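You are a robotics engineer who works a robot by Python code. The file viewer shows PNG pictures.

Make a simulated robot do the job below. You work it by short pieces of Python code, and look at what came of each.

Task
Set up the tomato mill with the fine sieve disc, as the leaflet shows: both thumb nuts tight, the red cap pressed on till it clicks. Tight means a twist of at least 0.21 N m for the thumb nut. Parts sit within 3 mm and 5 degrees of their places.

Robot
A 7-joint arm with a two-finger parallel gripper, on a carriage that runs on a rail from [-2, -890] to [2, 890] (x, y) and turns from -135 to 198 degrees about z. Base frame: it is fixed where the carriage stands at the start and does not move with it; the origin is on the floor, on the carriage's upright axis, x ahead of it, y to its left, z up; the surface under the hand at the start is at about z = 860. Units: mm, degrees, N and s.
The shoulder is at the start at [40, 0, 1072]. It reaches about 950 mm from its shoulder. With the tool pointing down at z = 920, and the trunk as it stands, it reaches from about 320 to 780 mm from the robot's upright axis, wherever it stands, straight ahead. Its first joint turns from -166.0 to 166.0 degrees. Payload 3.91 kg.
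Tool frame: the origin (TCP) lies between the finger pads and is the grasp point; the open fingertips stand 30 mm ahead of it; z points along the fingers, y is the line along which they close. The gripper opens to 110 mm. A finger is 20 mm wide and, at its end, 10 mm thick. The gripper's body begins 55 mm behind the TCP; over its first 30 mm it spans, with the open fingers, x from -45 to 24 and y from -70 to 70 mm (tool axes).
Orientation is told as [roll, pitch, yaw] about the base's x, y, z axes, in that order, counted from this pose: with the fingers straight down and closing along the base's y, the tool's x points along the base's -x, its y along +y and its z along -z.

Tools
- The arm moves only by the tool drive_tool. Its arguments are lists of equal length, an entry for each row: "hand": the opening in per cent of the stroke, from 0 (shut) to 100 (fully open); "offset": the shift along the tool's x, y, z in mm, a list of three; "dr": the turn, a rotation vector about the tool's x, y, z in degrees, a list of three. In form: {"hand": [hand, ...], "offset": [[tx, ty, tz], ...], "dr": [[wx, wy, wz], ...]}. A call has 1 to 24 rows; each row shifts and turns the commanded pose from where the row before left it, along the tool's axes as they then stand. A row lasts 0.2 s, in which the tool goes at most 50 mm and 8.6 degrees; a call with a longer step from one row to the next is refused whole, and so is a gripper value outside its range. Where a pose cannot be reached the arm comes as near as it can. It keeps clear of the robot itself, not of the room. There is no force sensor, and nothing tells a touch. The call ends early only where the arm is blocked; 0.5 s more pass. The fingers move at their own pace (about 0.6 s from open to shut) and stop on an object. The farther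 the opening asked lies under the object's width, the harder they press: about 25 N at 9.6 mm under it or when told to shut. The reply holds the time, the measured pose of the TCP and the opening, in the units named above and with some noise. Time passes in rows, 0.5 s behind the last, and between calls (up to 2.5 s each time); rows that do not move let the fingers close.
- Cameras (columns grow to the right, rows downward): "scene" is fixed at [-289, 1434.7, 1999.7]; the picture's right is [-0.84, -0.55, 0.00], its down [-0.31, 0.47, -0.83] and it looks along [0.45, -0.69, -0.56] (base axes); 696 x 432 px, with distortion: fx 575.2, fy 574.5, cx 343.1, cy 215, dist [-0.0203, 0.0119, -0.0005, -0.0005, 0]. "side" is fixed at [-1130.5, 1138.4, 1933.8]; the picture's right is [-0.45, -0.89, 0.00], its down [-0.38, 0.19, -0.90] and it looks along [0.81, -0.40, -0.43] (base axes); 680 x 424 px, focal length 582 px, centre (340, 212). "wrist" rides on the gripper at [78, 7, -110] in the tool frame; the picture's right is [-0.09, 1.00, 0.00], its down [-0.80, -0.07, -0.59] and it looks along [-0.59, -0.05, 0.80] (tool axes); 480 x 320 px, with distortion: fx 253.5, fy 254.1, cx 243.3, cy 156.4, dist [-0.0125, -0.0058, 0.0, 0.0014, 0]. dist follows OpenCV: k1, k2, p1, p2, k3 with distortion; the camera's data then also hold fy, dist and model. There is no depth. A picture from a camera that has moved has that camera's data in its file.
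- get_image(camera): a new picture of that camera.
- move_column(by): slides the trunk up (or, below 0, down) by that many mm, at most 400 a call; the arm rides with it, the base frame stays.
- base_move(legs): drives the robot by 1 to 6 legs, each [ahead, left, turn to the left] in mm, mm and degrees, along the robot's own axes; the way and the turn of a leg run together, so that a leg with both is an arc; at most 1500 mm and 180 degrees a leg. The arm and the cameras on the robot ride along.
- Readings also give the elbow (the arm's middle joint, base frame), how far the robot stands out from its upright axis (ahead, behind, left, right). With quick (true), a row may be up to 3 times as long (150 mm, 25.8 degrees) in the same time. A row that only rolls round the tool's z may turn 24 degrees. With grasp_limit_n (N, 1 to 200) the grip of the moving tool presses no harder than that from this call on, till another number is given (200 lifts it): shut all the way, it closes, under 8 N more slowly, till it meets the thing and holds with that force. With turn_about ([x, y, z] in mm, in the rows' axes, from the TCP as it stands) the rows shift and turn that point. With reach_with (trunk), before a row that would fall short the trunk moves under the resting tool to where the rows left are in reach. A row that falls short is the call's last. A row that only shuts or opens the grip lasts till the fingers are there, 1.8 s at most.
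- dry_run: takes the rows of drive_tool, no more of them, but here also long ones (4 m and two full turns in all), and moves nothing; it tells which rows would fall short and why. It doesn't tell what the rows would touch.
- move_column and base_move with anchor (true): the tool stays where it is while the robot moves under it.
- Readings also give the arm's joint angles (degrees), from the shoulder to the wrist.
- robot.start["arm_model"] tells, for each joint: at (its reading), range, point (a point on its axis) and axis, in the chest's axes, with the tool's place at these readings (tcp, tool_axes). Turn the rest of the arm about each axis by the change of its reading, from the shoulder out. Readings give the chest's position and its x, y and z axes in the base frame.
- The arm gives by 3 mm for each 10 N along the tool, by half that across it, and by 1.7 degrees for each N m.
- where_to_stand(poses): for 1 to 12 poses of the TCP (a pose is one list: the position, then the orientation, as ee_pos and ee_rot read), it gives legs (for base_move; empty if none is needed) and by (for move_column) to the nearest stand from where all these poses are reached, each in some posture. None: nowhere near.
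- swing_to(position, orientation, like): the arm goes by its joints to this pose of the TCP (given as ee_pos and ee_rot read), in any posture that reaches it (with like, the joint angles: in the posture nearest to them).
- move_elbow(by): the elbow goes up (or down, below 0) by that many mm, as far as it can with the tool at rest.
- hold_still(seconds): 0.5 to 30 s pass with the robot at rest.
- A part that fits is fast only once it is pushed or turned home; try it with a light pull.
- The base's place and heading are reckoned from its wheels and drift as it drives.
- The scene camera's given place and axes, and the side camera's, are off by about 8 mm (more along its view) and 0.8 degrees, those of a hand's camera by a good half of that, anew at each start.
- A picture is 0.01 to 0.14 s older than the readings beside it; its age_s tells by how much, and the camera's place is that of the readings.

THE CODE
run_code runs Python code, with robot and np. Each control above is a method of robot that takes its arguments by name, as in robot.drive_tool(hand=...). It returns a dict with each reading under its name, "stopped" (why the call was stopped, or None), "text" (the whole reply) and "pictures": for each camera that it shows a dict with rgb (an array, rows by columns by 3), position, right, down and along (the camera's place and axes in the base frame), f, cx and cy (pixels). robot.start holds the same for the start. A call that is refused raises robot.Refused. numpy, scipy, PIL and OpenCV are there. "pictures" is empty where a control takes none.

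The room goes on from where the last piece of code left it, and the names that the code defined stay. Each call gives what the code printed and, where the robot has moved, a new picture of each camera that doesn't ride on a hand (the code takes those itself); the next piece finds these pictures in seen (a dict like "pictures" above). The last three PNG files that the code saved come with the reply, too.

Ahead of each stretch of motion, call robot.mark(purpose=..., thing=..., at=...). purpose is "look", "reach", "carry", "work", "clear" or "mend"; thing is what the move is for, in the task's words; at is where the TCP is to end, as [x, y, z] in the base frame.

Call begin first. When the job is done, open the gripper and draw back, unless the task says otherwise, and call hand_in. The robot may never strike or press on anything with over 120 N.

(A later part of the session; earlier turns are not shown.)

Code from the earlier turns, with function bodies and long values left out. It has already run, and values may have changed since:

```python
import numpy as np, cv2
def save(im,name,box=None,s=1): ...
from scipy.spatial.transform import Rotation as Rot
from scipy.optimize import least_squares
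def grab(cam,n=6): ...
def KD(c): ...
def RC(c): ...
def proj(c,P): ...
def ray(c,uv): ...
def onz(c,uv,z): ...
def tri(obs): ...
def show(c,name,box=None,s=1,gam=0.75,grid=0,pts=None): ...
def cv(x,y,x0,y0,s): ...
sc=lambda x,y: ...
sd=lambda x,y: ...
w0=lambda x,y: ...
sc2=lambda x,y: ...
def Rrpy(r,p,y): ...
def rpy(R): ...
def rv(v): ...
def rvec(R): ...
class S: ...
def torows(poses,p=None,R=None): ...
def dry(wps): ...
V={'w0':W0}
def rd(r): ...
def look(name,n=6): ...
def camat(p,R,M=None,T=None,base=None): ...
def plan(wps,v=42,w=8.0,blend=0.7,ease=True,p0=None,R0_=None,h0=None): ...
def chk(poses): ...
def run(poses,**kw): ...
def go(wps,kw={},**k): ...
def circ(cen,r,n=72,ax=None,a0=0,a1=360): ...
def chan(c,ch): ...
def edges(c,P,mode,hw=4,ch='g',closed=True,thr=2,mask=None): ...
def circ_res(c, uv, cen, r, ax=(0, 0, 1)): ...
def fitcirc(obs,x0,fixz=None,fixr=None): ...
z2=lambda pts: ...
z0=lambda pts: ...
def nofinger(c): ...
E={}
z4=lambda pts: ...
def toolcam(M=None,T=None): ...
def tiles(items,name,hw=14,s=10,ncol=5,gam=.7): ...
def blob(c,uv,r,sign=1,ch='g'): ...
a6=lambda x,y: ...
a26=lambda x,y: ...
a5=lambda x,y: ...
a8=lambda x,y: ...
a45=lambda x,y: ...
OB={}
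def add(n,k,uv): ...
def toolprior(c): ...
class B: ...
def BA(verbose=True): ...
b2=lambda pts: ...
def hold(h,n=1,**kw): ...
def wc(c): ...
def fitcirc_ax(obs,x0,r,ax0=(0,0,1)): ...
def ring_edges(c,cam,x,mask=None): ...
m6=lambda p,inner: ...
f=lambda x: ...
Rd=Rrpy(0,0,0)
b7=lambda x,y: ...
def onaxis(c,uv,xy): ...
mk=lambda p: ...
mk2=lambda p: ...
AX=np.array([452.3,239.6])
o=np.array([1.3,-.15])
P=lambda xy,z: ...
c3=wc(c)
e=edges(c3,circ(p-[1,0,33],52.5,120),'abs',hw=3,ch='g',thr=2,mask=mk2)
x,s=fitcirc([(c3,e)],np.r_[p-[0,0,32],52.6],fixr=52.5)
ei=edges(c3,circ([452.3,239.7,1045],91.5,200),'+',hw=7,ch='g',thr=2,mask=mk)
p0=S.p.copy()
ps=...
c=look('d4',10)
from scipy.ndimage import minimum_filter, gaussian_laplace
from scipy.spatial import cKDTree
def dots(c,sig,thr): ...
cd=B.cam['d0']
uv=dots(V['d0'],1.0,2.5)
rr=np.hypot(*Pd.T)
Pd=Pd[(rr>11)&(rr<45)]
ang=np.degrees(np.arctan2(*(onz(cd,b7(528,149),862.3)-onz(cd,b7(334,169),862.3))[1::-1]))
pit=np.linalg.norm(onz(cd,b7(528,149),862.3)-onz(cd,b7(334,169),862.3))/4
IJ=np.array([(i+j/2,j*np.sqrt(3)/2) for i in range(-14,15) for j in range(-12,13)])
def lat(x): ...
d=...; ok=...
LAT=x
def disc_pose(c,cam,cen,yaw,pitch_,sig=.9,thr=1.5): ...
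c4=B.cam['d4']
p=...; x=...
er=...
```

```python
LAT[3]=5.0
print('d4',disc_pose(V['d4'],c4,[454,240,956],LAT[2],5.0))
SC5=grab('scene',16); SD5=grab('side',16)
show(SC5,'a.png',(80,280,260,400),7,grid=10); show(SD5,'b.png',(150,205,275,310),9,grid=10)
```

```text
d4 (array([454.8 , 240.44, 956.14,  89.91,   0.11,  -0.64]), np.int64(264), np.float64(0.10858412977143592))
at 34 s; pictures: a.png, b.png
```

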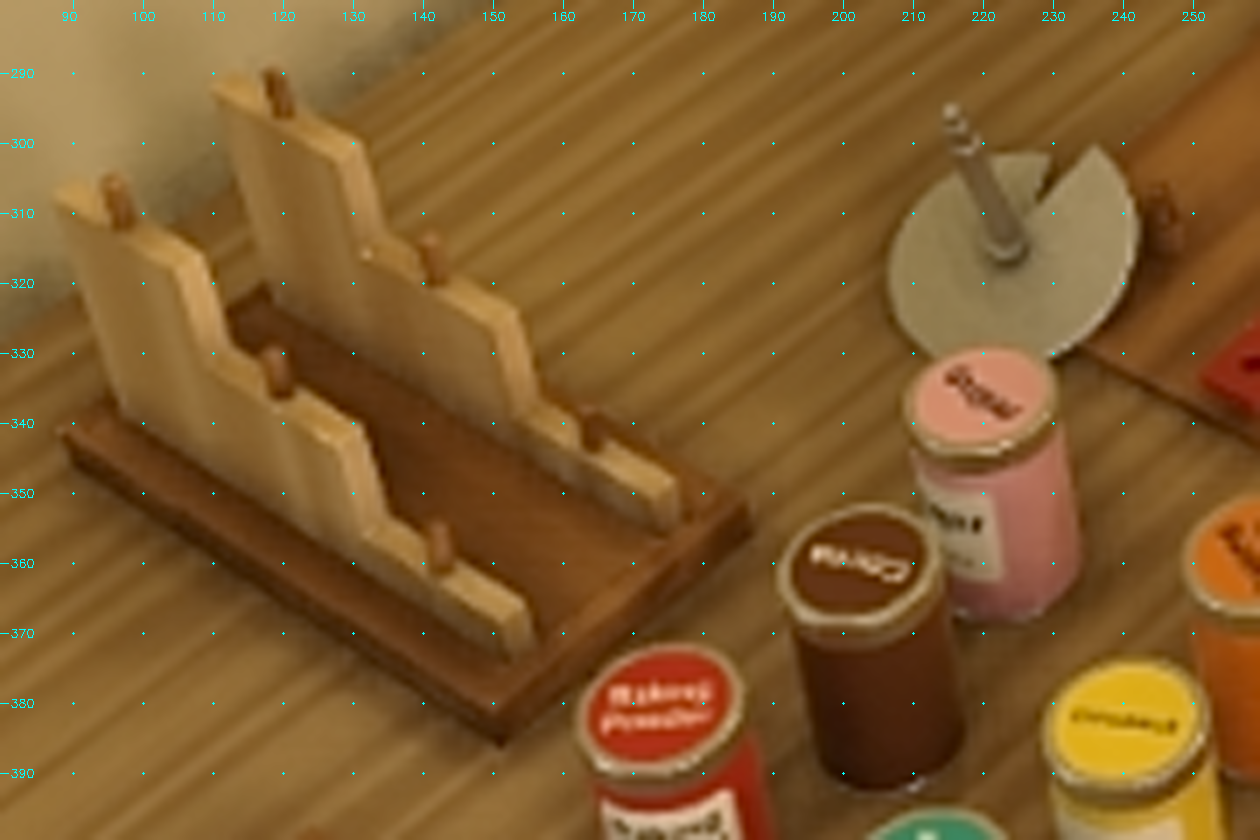

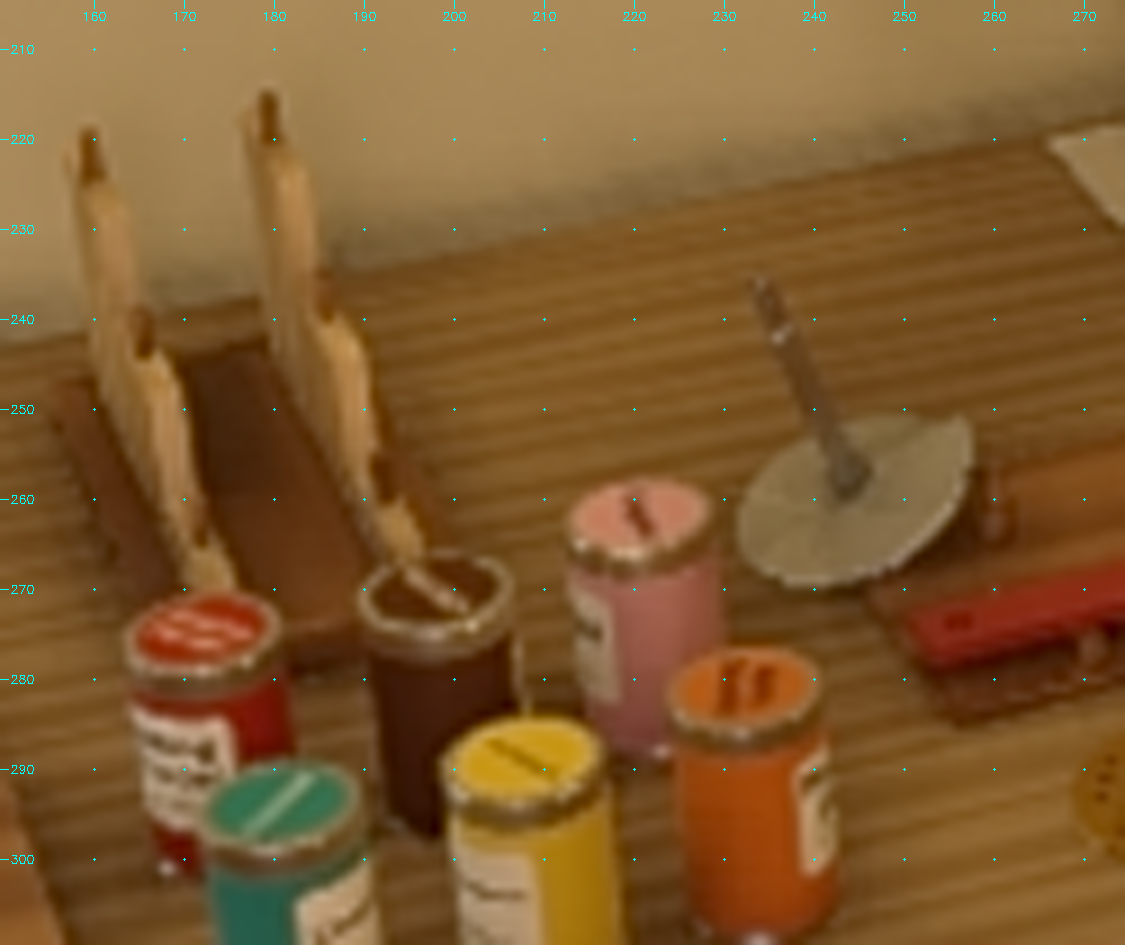

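```python
s7=lambda x,y:(B.cam['SC'],cv(x,y,80,280,7)); s9=lambda x,y:(B.cam['SD'],cv(x,y,150,205,9))
top,_=tri([s7(951,110),s9(760,284)]); hub,_=tri([s7(1007,245),s9(847,472)]); ax=(top-hub)/np.linalg.norm(top-hub)
print(top,hub,ax,np.linalg.norm(top-hub),np.degrees(np.arccos(ax[2])))
for n,a,b_ in [('sugar',s7(982,395),s9(640,515)),('rack1',s7(273,74),s9(267,97)),('rack2',s7(430,240),s9(322,277)),('rack3',s7(592,412),s9(378,460)),('orange',(B.cam['SC'],cv(328,943,195,170,5)),s9(745,685))]: print(n,tri([a,b_])[0])
def Raxis(ax,yaw):
    k=np.cross([0,0,1],ax); s=np.linalg.norm(k)
    return (Rot.from_rotvec(k/s*np.arctan2(s,ax[2])).as_matrix() if s>1e-9 else np.eye(3))@Rrpy(0,0,yaw)
for yaw in (0,30,60,90):
    R=Raxis(ax,yaw); print(yaw,dry([([540,480,1140],Raxis(ax*.5+[0,0,.5],yaw*.7)),(top+75*ax,R),(top-15*ax,R),(top-15*ax+[0,0,40],R),([560,560,1230],Rrpy(0,0,yaw)),([453,240,1230],Rrpy(0,0,yaw)),([453,240,1070],Rrpy(0,0,yaw))])['text'][:300])
```

```text
[603.44 670.09 986.11] [619.09 638.75 886.16] [-0.15  0.3   0.94] 105.91272394213127 19.30926106985698
sugar [524.92 743.28 945.29]
rack1 [ 807.36  808.47 1005.41]
rack2 [735.62 808.16 959.01]
rack3 [658.44 809.8  916.57]
orange [393.75 744.14 947.04]
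0 would fall short: row 2 (row 2: the arm is stretched; short by 26.0 mm and 1.0 degrees; another posture of the arm reaches the last pose; with reach_with the robot looks for a place from which the rows are in reach)
30 would fall short: row 2 (row 2: the arm is stretched; short by 25.0 mm and 1.0 degrees; another posture of the arm reaches the last pose; with reach_with the robot looks for a place from which the rows are in reach)
60 would fall short: row 2 (row 2: the arm is stretched; short by 27.0 mm and 2.0 degrees; another posture of the arm reaches the last pose; with reach_with the robot looks for a place from which the rows are in reach)
90 would fall short: row 2, 3 (row 2: the arm is stretched; short by 28.0 mm and 3.0 degrees; another posture of the arm reaches the last pose; with reach_with the robot looks for a place from which the rows are in reach)
at 34 s; pictures: scene, side
```

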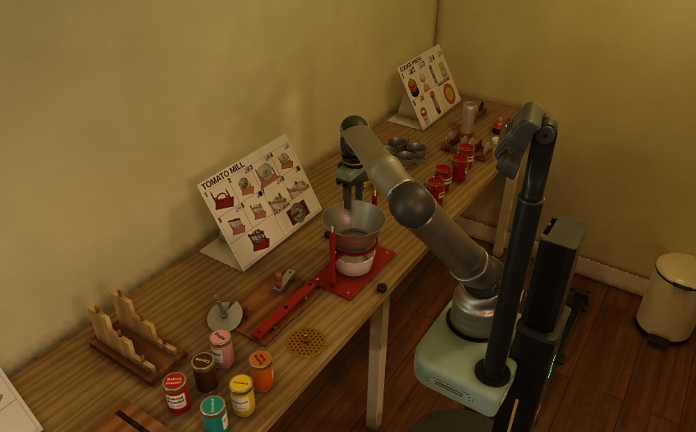

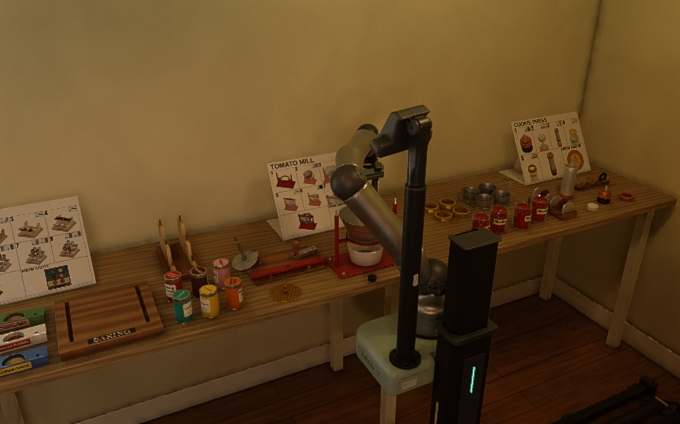

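```python
def rotor_grasp(top,ax,pitch=16):
    yaw=np.degrees(np.arctan2(ax[1],ax[0]))-90
    R=Raxis(ax,yaw)@rv([0,-pitch,0]); return top-42*ax-15*R[:,2],R
gr,Rr=rotor_grasp(top,ax); print(gr,rpy(Rr))
mid=np.array([510,500,1100.]); Rm=Rrpy(-6,-8,14)
print(dry([(mid,Rm),(gr-65*Rr[:,2],Rr),(gr,Rr),(gr+[0,0,40],Rr),([550,540,1200],Rrpy(0,-16,20)),([440,240,1210],Rrpy(0,-16,0)),([448,240,1060],Rrpy(0,-16,0))])['text'])
robot.mark(purpose='reach',thing='paddle',at=gr.tolist())
r=go([([480,345,1150],Rrpy(-2,-3,6),42,42),(mid,Rm,40,42)],blend=.6); print(r['elbow'])
c=look('r0',10); show(c,'a.png',s=2.6,grid=40)
SC6=grab('scene',12);SD6=grab('side',12)
```

```text
[603.82 660.08 960.08] [-20.03 -15.08  31.95]
every row is in reach
8 rows, max step [40.2  2.4] every row is in reach
t 36.5 pos [511.7, 498.6, 1099.7] rot [-6.2, -8.1, 14.0] open 44.1 J [98.4, -54.9, 83.9, 88.3, 52.6, 86.0, -24.3] stop None
   cmd [ 510.  500. 1100.] [-6. -8. 14.] err [ 1.7 -1.4 -0.3] [-0.17 -0.14 -0.03]
[126.7, 548.7, 1244.8]
at 36 s; pictures: scene, side, a.png
```

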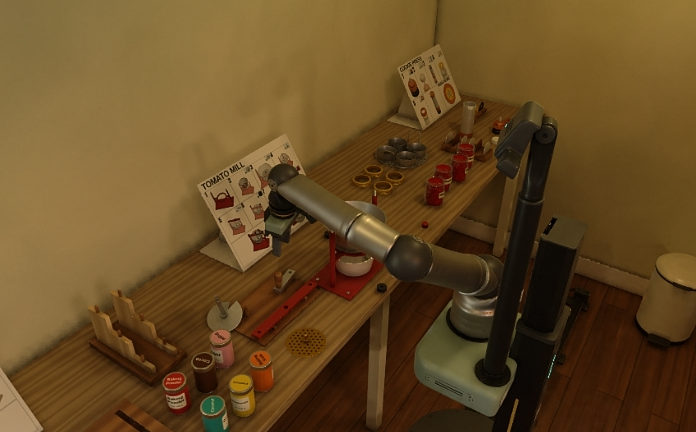

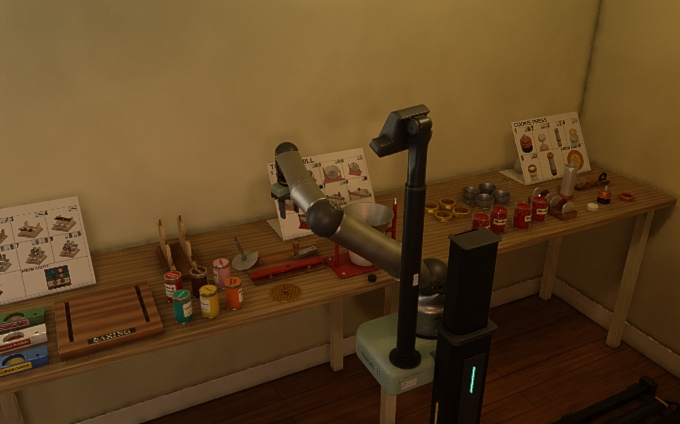

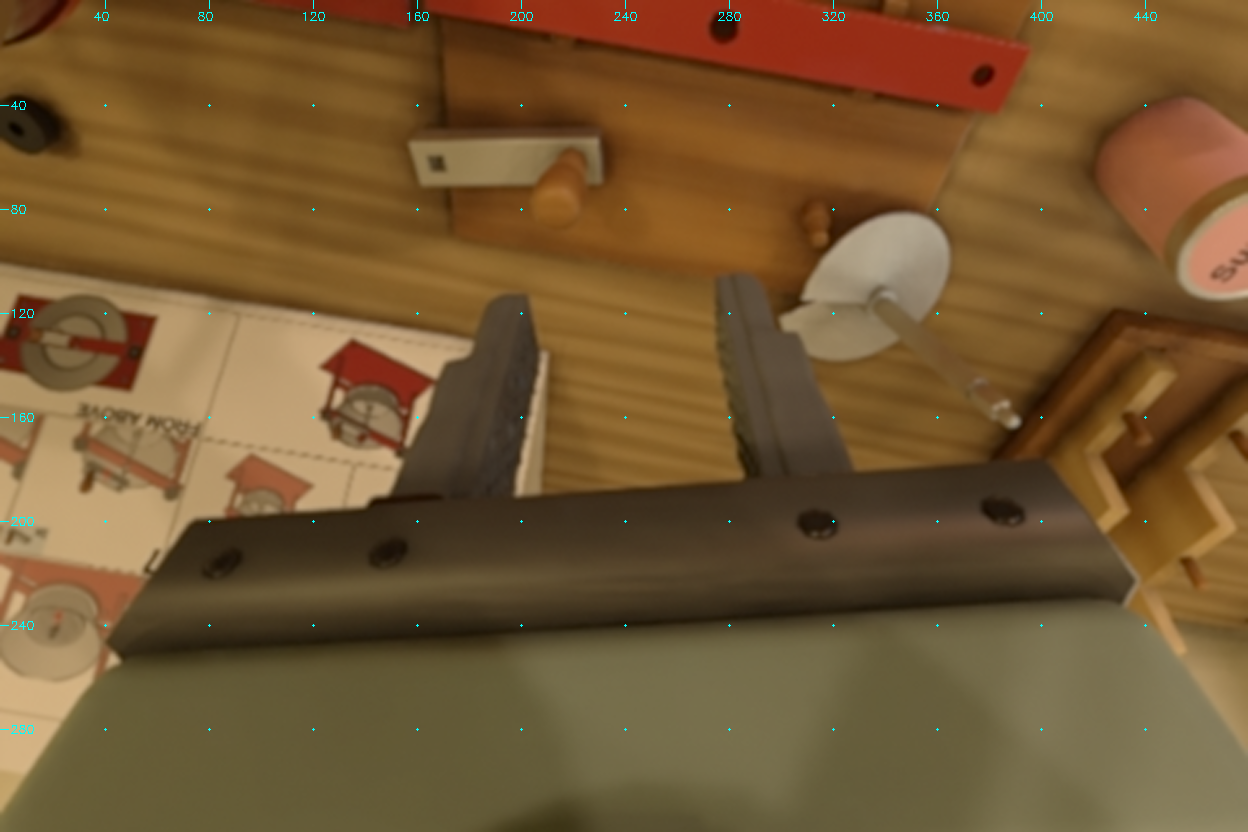

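```python
cr0=wc(V['r0']); print(proj(cr0,[top,hub])*2.6)
show(V['r0'],'b.png',(290,70,410,175),10,grid=10)
robot.mark(purpose='reach',thing='paddle',at=gr.tolist())
r=go([(gr-95*Rr[:,2]+[-5,-20,0],Rr,36,40),(gr-68*Rr[:,2],Rr,36,25)],blend=.6); print(r['elbow'])
c=look('r1',10); show(c,'a.png',(140,0,340,190),6,grid=20,pts=proj(wc(c),[top,hub]))
```

```text
[[1005.86  421.73]
 [ 881.69  303.34]]
7 rows, max step [37.5  4.7] every row is in reach
t 38.4 pos [578.1, 669.8, 1023.3] rot [-19.9, -15.0, 31.8] open 40.0 J [103.6, -70.0, 91.9, 62.3, 56.8, 77.4, -15.4] stop None
   cmd [ 577.39  671.05 1021.77] [-20.03 -15.08  31.95] err [ 0.71 -1.25  1.53] [ 0.06  0.13 -0.12]
[162.2, 586.9, 1147.4]
at 38 s; pictures: scene, side, b.png, a.png
```

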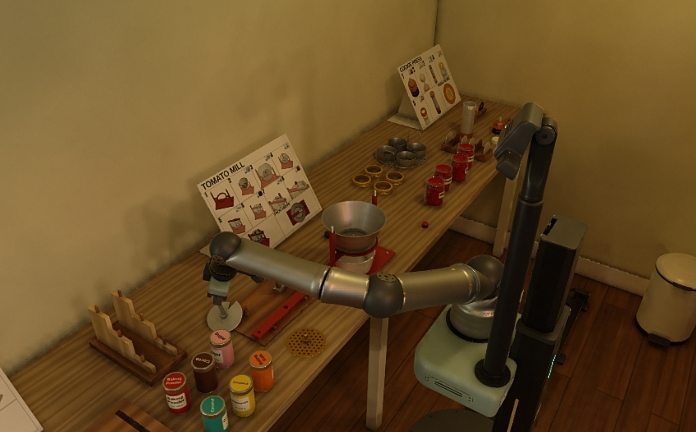

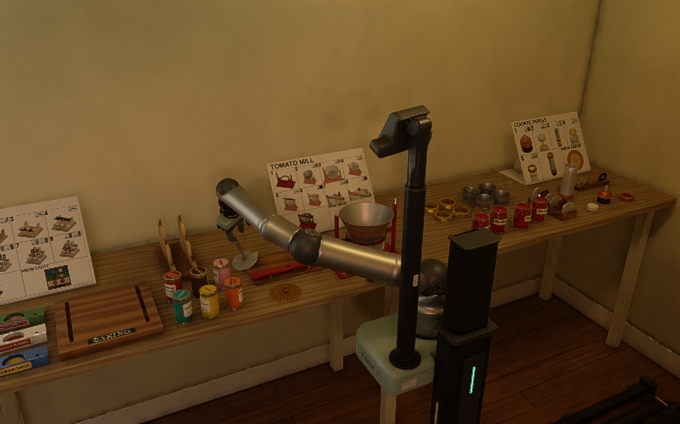

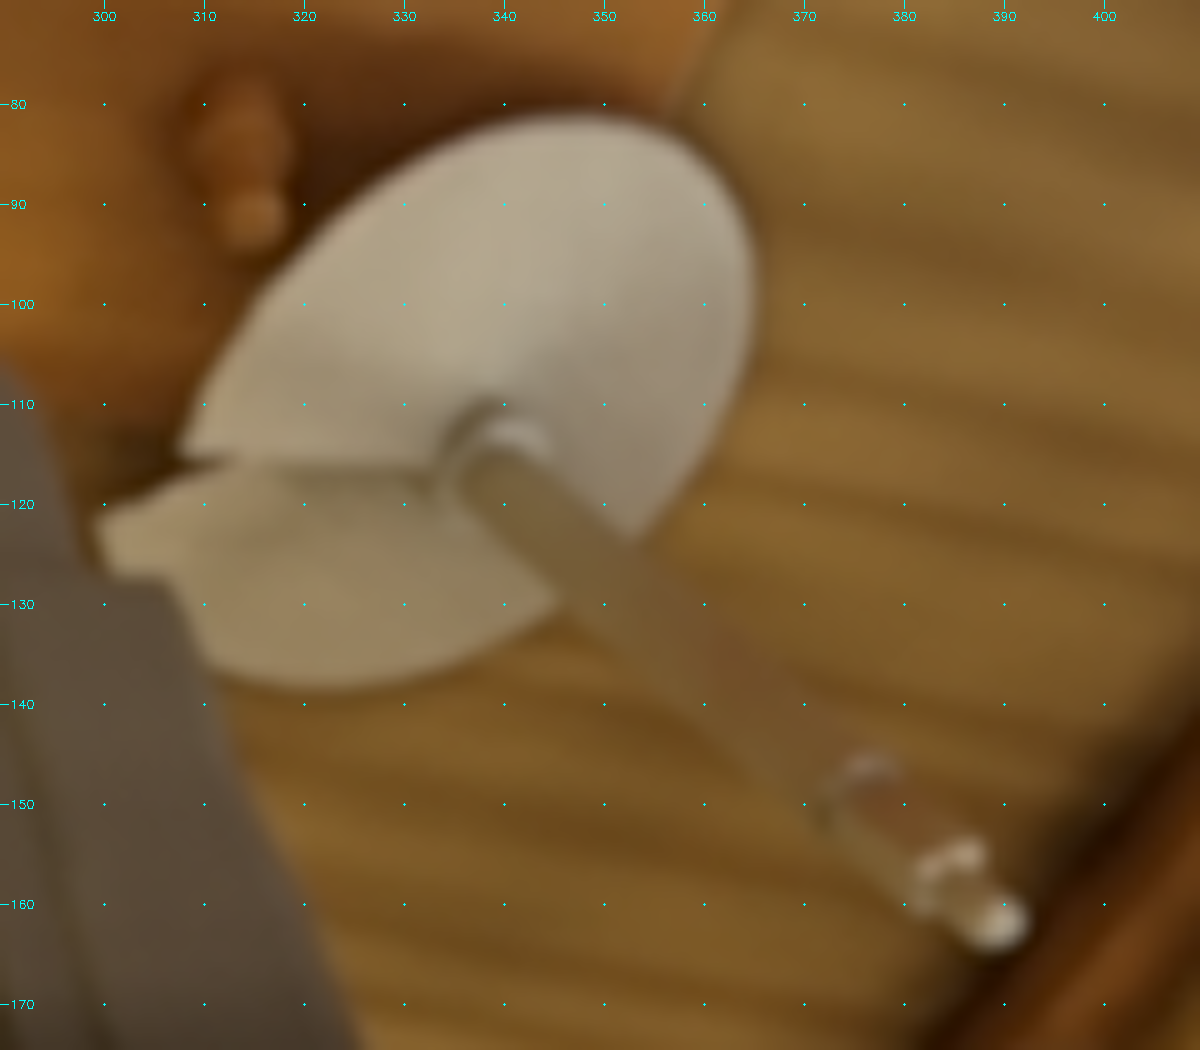

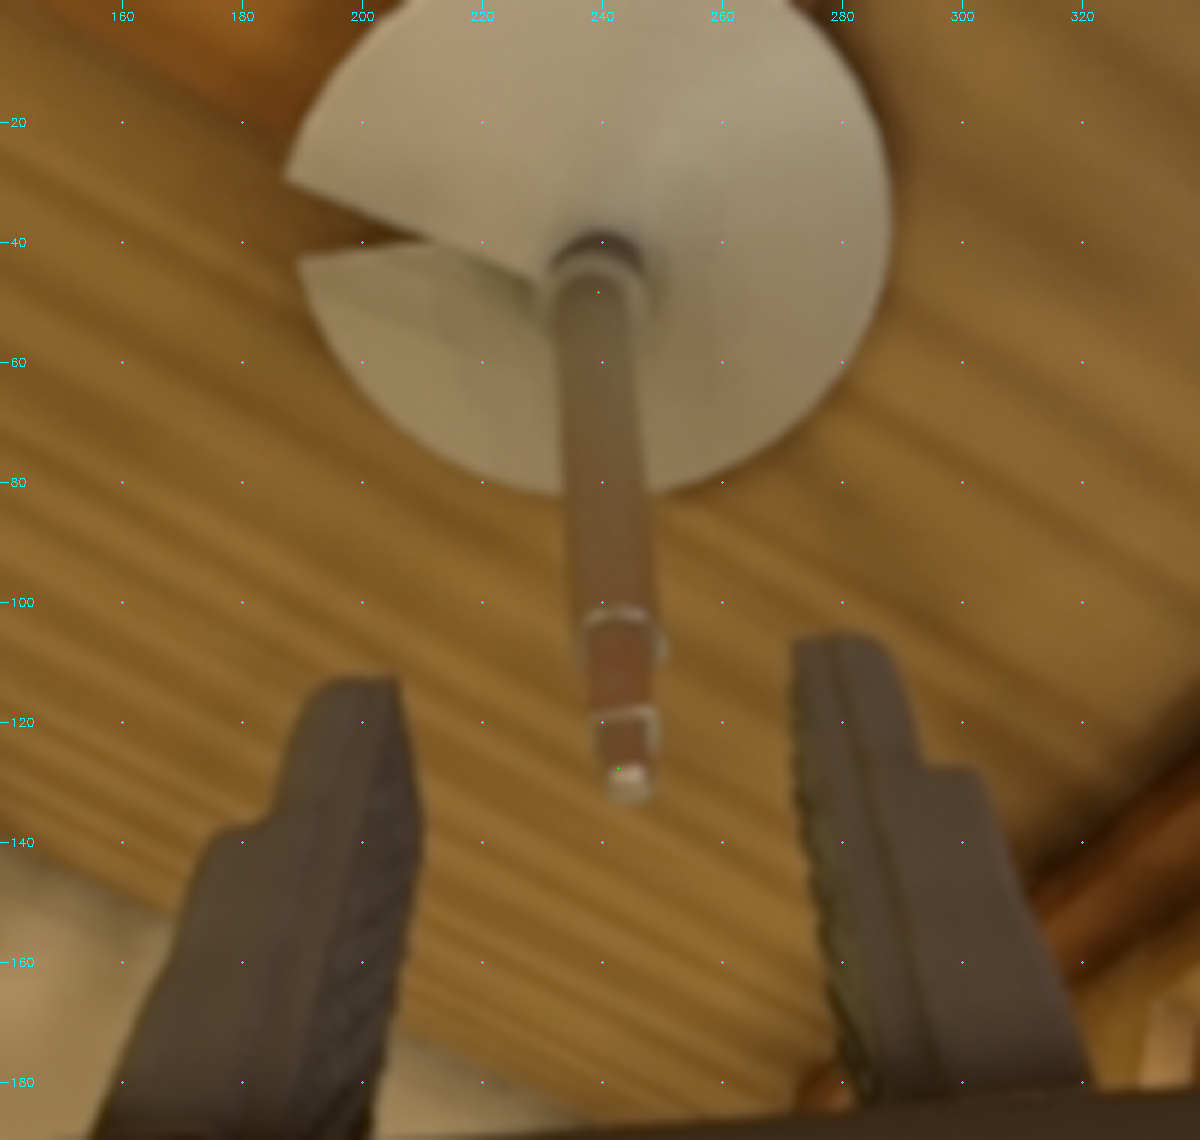

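```python
add('brC','r0',blob(V['r0'],a26(723,27),5.3,-1,'R'));add('brL','r0',blob(V['r0'],a26(983,75),3.8,-1,'R'));add('crH','r0',blob(V['r0'],a26(436,163),3,-1,'R'))
add('pB','r0',a26(158,317));add('pD','r0',a26(133,391));add('pA','r0',a26(17,294));add('leafBL','r0',a26(549,352))
add('nutB','w0',a5(655,431));add('nutB','w1',a6(906,576));add('nutB','w2',a6(908,634));add('nutB','r0',a26(17,130))
q0=lambda x,y:cv(x,y,290,70,10); q1=lambda x,y:cv(x,y,140,0,6)
add('rTop','r0',q0(1000,924));add('rTop','r1',q1(629,784))
add('rSq','r0',q0(945,877));add('rSq','r1',q1(625,733))
add('rSh','r0',q0(862,803));add('rSh','r1',q1(620,645))
add('rHub','r0',q0(498,468));add('rHub','r1',q1(593,298))
add('rC1','r0',q0(178,459));add('rC1','r1',q1(284,180))
add('rC2','r0',q0(92,518));add('rC2','r1',q1(297,261))
add('rTop','SC',cv(950,108,80,280,7));add('rTop','SD',cv(759,282,150,205,9));add('rC1','SC',cv(1097,143,80,280,7));add('rC2','SC',cv(1052,153,80,280,7));add('rC1','SD',cv(968,413,150,205,9))
BA()
```

```text
mount [-0.26  0.1  -0.43 -0.07  2.14 -3.48  8.95 -0.58] sd [0.09 0.08 0.08 0.5  0.3  0.9  0.18 0.65]
ft [ 0.5 -0.6 -1.   0.1  0.3 -0.9 -0.7  0.6  0.1 -0.2 -0.5  0.6  0.6 -0.4  0.2  0.7  0.3  0.2 -0.9  0.1]
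SC rms 0.16 []
SD rms 0.23 []
d0 rms 0.06 []
d4 rms 0.21 []
r0 rms 0.21 []
r1 rms 0.16 []
w0 rms 0.24 []
w1 rms 0.24 []
w2 rms 0.27 []
w3 rms 0.21 []
w4 rms 0.15 []
w6 rms 0.01 []
w7 rms 0.04 []
w9 rms 0.12 []
rim0 w0 65 rms 0.15
rim0 w1 60 rms 0.07
rim0 w2 58 rms 0.10
rim1 w4 50 rms 0.22
d0 [ 0.02  0.39 -0.21  0.01  0.    0.02]
d4 [ 0.42  0.36  0.04  0.   -0.03 -0.01]
r0 [ 0.06  0.32  0.88 -0.02 -0.11  0.  ]
r1 [-0.46 -0.39  0.05 -0.05  0.04 -0.04]
w0 [ 1.21  0.95 -0.27 -0.05  0.04 -0.01]
w1 [ 0.33 -0.16 -0.46  0.12 -0.15  0.02]
w2 [ 0.13  0.6   0.62  0.11 -0.05  0.01]
w3 [-0.88 -0.64 -0.79 -0.06  0.35 -0.01]
w4 [-0.14 -0.37 -0.01 -0.01 -0.02 -0.04]
w6 [-0.07 -0.04 -0.04 -0.    0.    0.  ]
w7 [-0.05 -0.21 -0.11 -0.01  0.   -0.  ]
w9 [ 0.16 -0.09  0.15 -0.04 -0.08  0.01]
SC [ 4.95 -7.94 -3.08 -0.2   0.32  0.25]
SD [-0.02 -1.72 -5.73  0.03  0.32 -0.07]
scrBR [506.63 124.7  865.7 ] [0.83 0.64 1.69]
scrBL [507.04 355.03 866.24] [0.72 0.68 1.24]
leafBR [718.25  28.54 861.59] [1.26 0.71 1.5 ]
leafBL [719.33 449.98 860.65] [1.   0.75 1.19]
pA [727.42  90.98 878.71] [1.04 0.68 1.31]
pB [728.86 186.35 877.49] [0.97 0.73 1.3 ]
pC [754.51  90.83 922.82] [1.25 0.66 1.34]
pD [755.37 186.68 922.24] [0.97 0.69 1.21]
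plBR [526.48 104.63 861.33] [0.94 0.68 2.35]
studR [ 452.66  124.72 1079.96] [0.58 0.47 1.1 ]
studL [ 452.59  354.26 1081.  ] [0.63 0.64 1.16]
crH [584.46 387.81 879.36] [0.76 0.62 1.17]
brR [497.37 404.46 885.13] [0.76 0.68 1.25]
brC [497.46 519.63 884.59] [0.69 0.58 1.12]
scrFL [396.8  355.23 867.34] [0.56 0.53 1.04]
nutF [325.02 284.22 874.99] [0.57 0.62 1.33]
brL [498.31 634.71 884.37] [0.86 0.68 1.19]
nutB [608.04 148.22 871.74] [0.83 0.7  1.31]
rTop [601.44 671.58 988.94] [1.14 0.64 1.13]
rSq [603.15 668.83 980.63] [1.24 0.67 1.25]
rSh [605.34 664.09 966.25] [1.24 0.66 1.31]
rHub [617.49 638.02 889.62] [1.27 0.65 1.69]
rC1 [616.81 589.52 901.49] [1.07 0.61 1.36]
rC2 [646.17 587.22 879.51] [1.26 0.66 1.51]
rim0 [572.87 -14.57 949.46  93.9 ] [0.76 0.63 1.16 0.26]
rim1 [498.58 -35.63 949.45  93.89] [0.81 0.72 1.16 0.29]
at 38 s; pictures: none, as the robot has not moved
```

```python
PP=np.array([B.P[n] for n in('rHub','rSh','rSq','rTop')]); u,s_,vt=np.linalg.svd(PP-PP.mean(0)); ax=vt[0]*np.sign(vt[0][2]); sH=(PP-PP[0])@ax; print(ax,sH)
top=PP.mean(0)+ax*(sH[3]-sH.mean()); gr,Rr=rotor_grasp(top,ax); print(gr,rpy(Rr),B.tool['r1'][0]-S.p)
gr=gr-.5*(B.tool['r1'][0]-S.p)
robot.mark(purpose='reach',thing='paddle',at=gr.tolist())
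ps=plan([(gr-20*Rr[:,2],Rr,30,22),(gr,Rr,24,10)],blend=.5)+[(gr,Rr,0)]*3
chk(ps); r=run(ps)
c=look('r2',8); c['loaded']=True; show(c,'a.png',(140,0,340,190),6,grid=20,pts=proj(wc(c),PP))
```

```text
[-0.15  0.32  0.94] [  0.    81.85  97.16 106.06]
[602.04 661.15 963.11] [-21.27 -14.96  31.01] [ 0.07 -0.96  0.51]
8 rows, max step [19.9  0.8] every row is in reach
t 40.6 pos [604.7, 661.4, 962.6] rot [-21.3, -15.0, 30.9] open 11.6 J [106.2, -73.7, 96.6, 62.3, 56.3, 71.5, -13.6] stop None
   cmd [602.   661.63 962.86] [-21.27 -14.96  31.01] err [ 2.7  -0.23 -0.26] [-0.01 -0.05 -0.12]
at 41 s; pictures: scene, side, a.png
```

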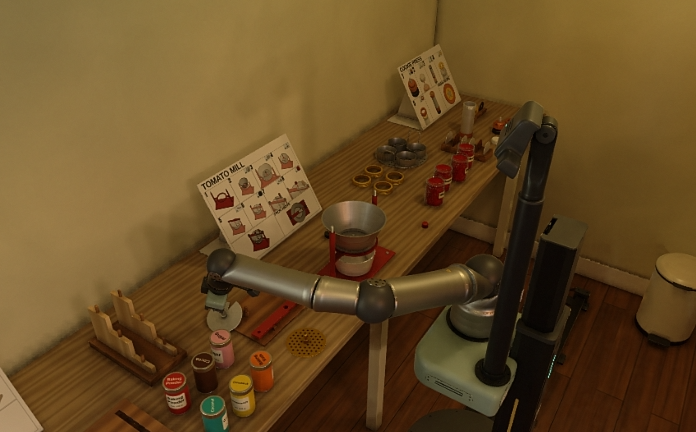

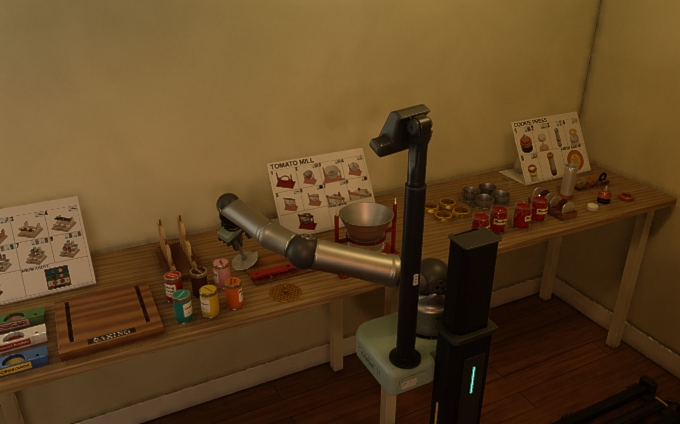

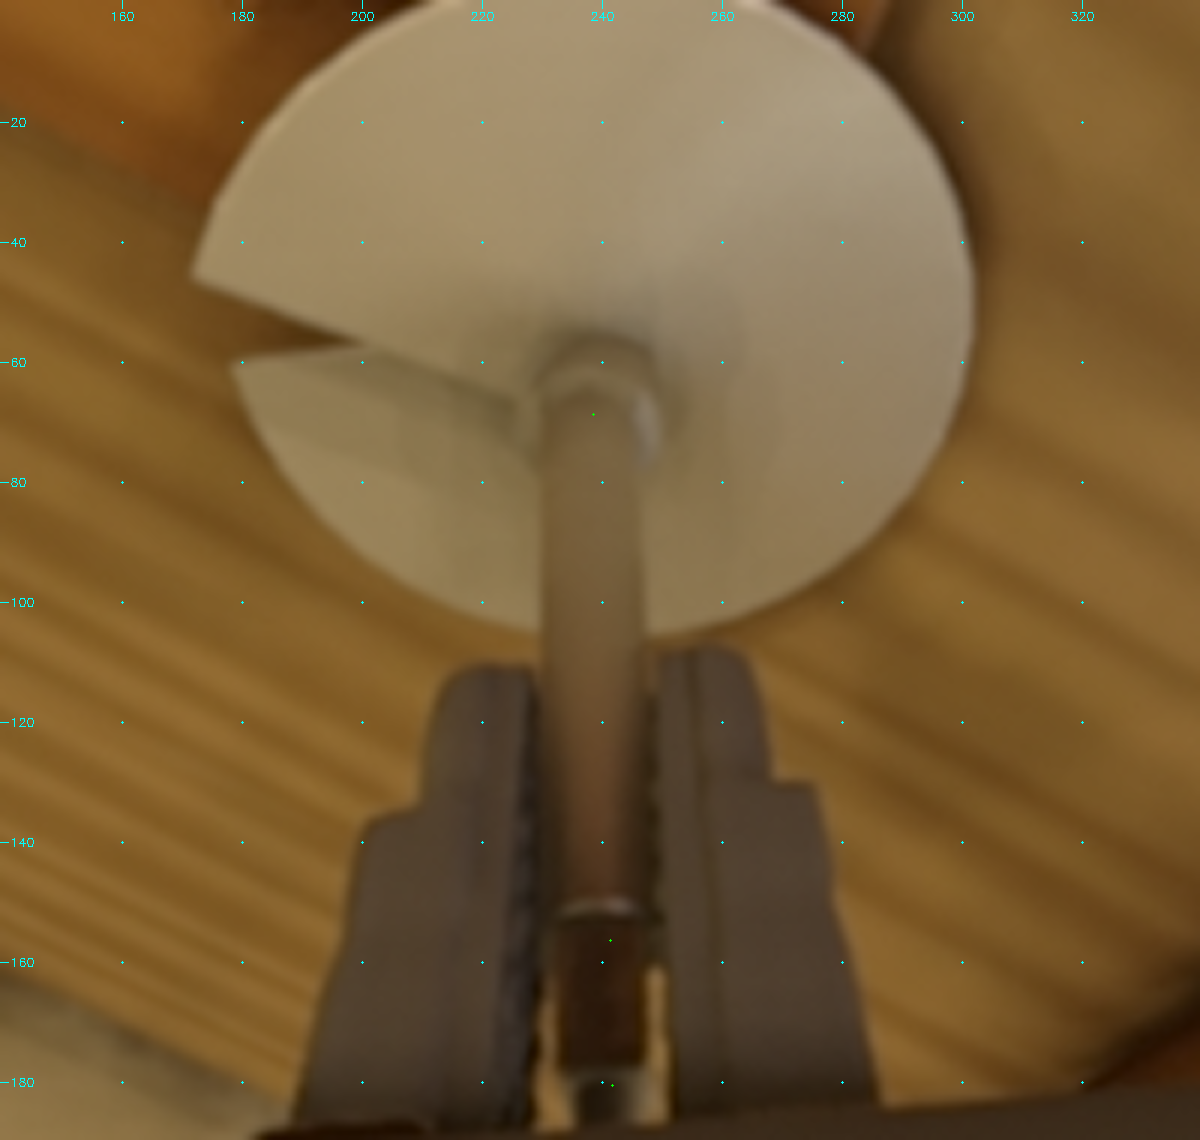

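```python
# rotor frame: origin hub top, z up the shaft, x toward the high corner
z_=ax; H0=PP.mean(0)-ax*sH.mean(); x_=B.P['rC1']-H0; x_-=z_*(x_@z_); x_/=np.linalg.norm(x_); RR0=np.c_[x_,np.cross(z_,x_),z_]
print(RR0.T@(B.P['rC1']-H0),RR0.T@(B.P['rC2']-H0),'cam dir',RR0.T@(B.cam['r1']['position']-H0))
def helix(m,n=100,t0=0,t1=1):
    R_,zhi,zlo,span=m[:4]; t=np.linspace(t0,t1,n); a=np.radians(span*t); return np.c_[R_*np.cos(a),R_*np.sin(a),zhi+(zlo-zhi)*t]
def curve_res(c,uv,Pw):
    q=proj(c,Pw); j=np.argmin(((uv[:,None]-q[None])**2).sum(2),1); t=np.gradient(q,axis=0); t/=np.linalg.norm(t,axis=1,keepdims=True); return (uv-q[j])[:,0]*t[j,1]-(uv-q[j])[:,1]*t[j,0]
c2_=RR0.T@(B.P['rC2']-H0); a2=np.degrees(np.arctan2(c2_[1],c2_[0]))
cdir=RR0.T@(B.cam['r1']['position']-H0); sg=np.sign(cdir[1])
m=np.array([50.3,-4.4,-30.2,sg*360+a2]); print(m)
cr2=wc(V['r2'])
ims=[]
for k,c in(('r0',B.cam['r0']),('r1',B.cam['r1']),('r2',cr2)):
    E[k,'hx']=edges(c,helix(m,90,.02,.98)@RR0.T+H0,'-',hw=3.5,ch='g',closed=False,thr=4,mask={'r0':lambda p:not(344<p[0]<356 and p[1]>120) and not(p[0]<313 and p[1]>124),'r1':lambda p:not(231<p[0]<250 and p[1]>70),'r2':lambda p:not(227<p[0]<256 and p[1]>90)}[k])
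show(V['r0'],'a.png',(290,70,410,175),8,pts=np.r_[E['r0','hx']]); show(V['r2'],'b.png',(160,0,320,120),6,pts=np.r_[E['r2','hx']])
```

```text
[49.79  0.   -4.15] [ 44.23  25.67 -29.85] cam dir [  53.67 -117.5   227.8 ]
[  50.3    -4.4   -30.2  -329.87]
at 41 s; pictures: a.png, b.png
```

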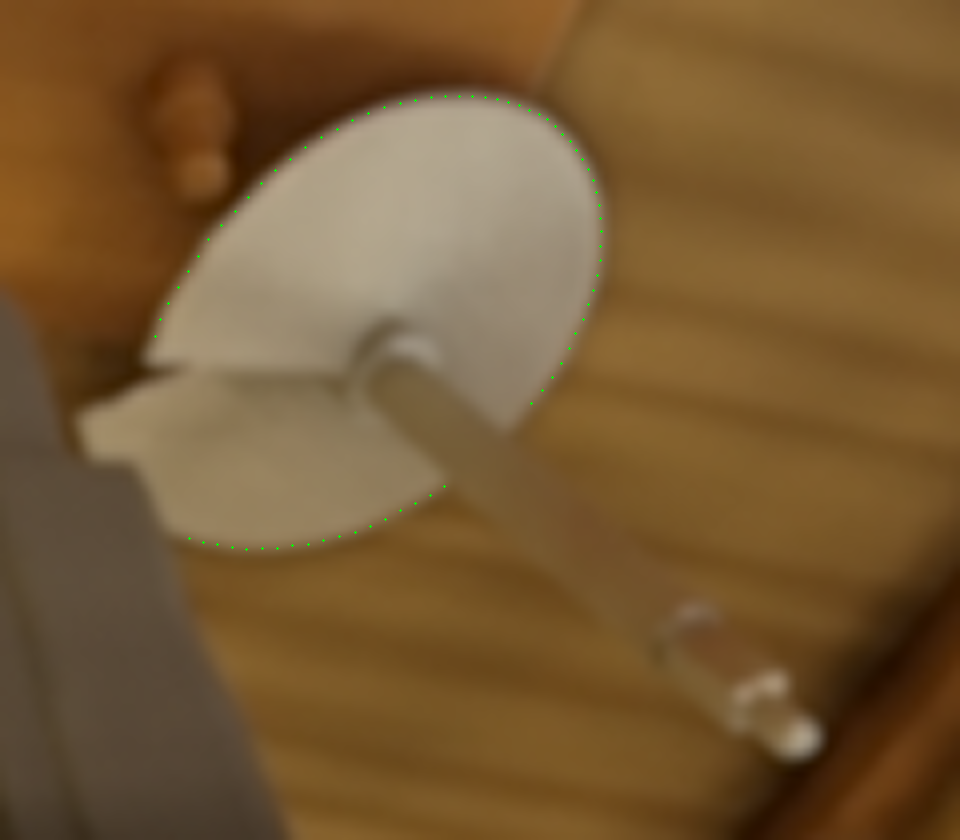

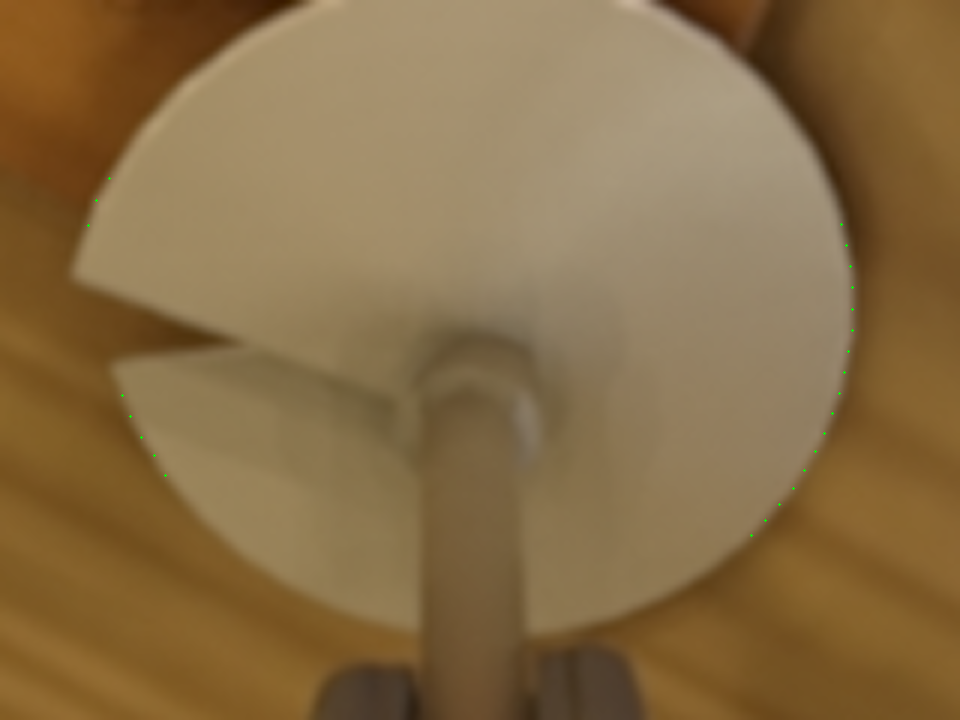

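```python
Rp=Rrpy(0,-16,0)
robot.mark(purpose='carry',thing='paddle',at=[450.4,240.3,1067])
r=go([(gr+[0,0,35],Rr,0,20),([545,520,1205],Rrpy(-8,-16,14),0,45),([460,275,1222],Rp,0,45),([450.4,240.3,1190],Rp,0,35),([450.4,240.3,1135],Rp,0,25)],blend=.6); print(r['elbow'])
c=look('r3',10); show(c,'a.png',s=2.6,grid=40)
```

```text
18 rows, max step [45.   3.2] every row is in reach
t 44.6 pos [450.4, 240.8, 1135.0] rot [0.0, -16.0, -0.1] open 11.6 J [96.2, -35.0, 66.6, 113.4, 42.3, 70.9, -40.6] stop None
   cmd [ 450.4  240.3 1135. ] [  0. -16.   0.] err [0.  0.5 0. ] [-0.  -0.  -0.1]
[99.3, 447.3, 1343.4]
at 45 s; pictures: scene, side, a.png
```

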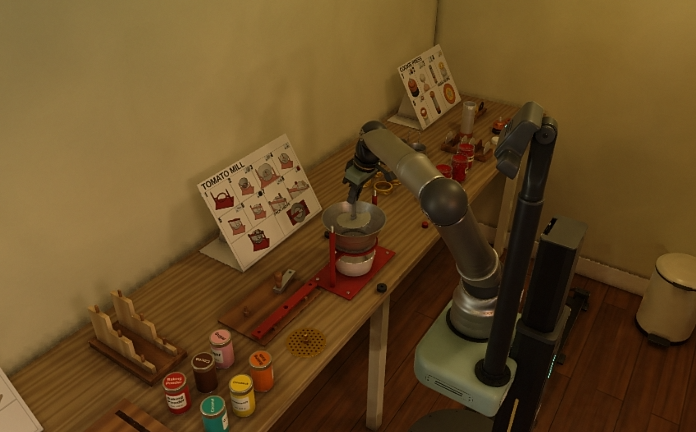

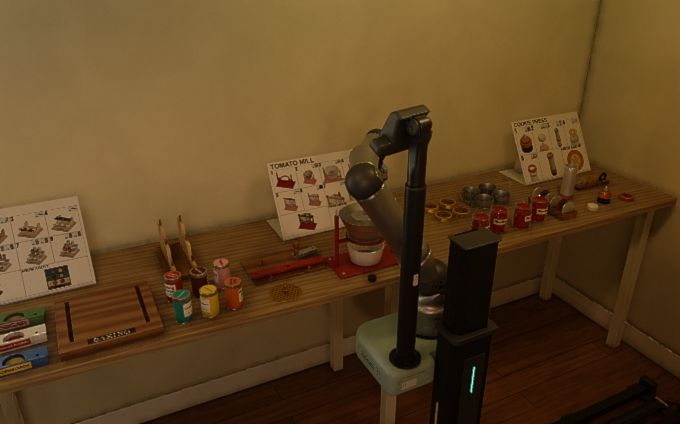

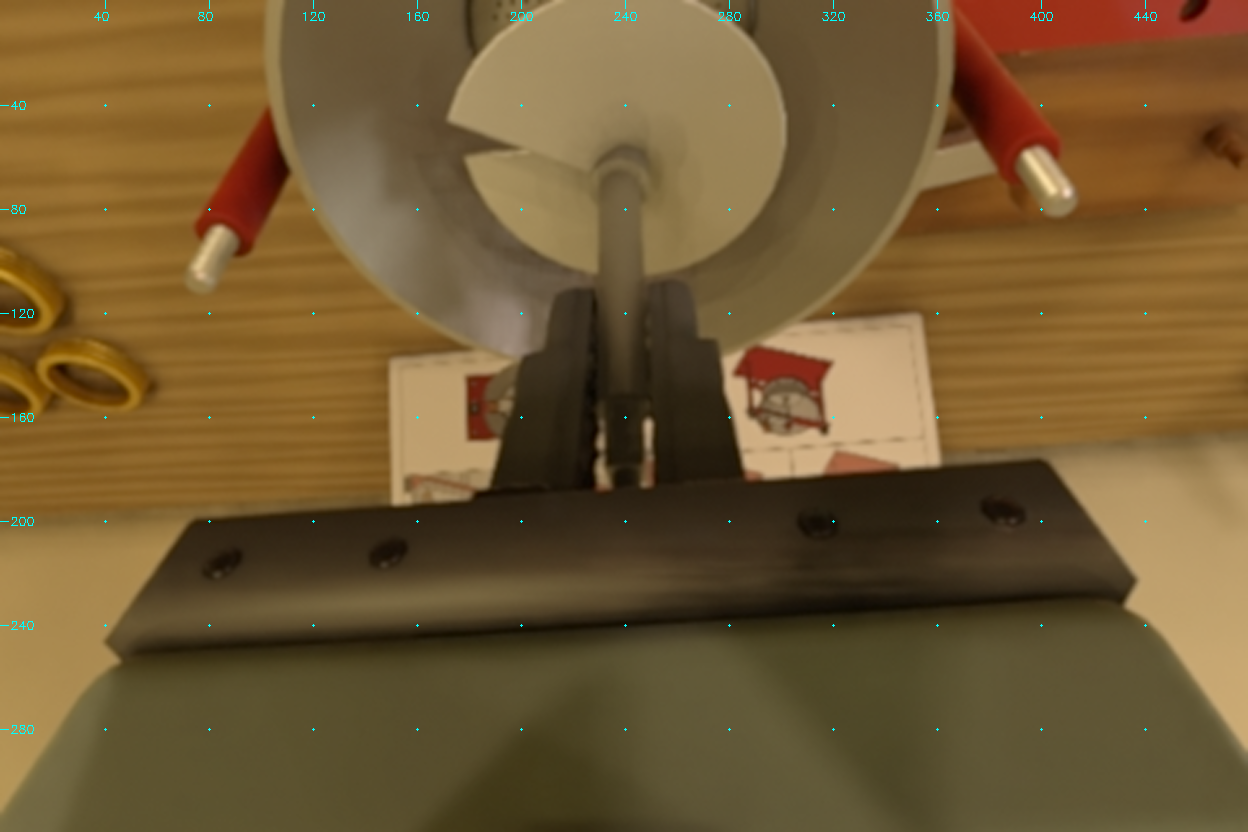

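```python
show(V['r3'],'a.png',(160,0,320,190),7,grid=10,gam=.6)
add('studR','r3',a26(200,281));add('studL','r3',a26(1061,204));add('leafBL','r3',a26(920,313));add('leafBR','r3',a26(388,357));add('pA','r3',a26(466,376));add('pC','r3',a26(467,441))
tiles([(n,V['r3'],OB[n]['r3']) for n in('studR','studL','leafBL','leafBR','pA','pC')],'b.png',hw=12,s=9,ncol=6)
SC7=grab('scene',16); show(SC7,'c.png',(315,170,395,250),12,grid=10)
```

```text
at 45 s; pictures: a.png, b.png, c.png
```

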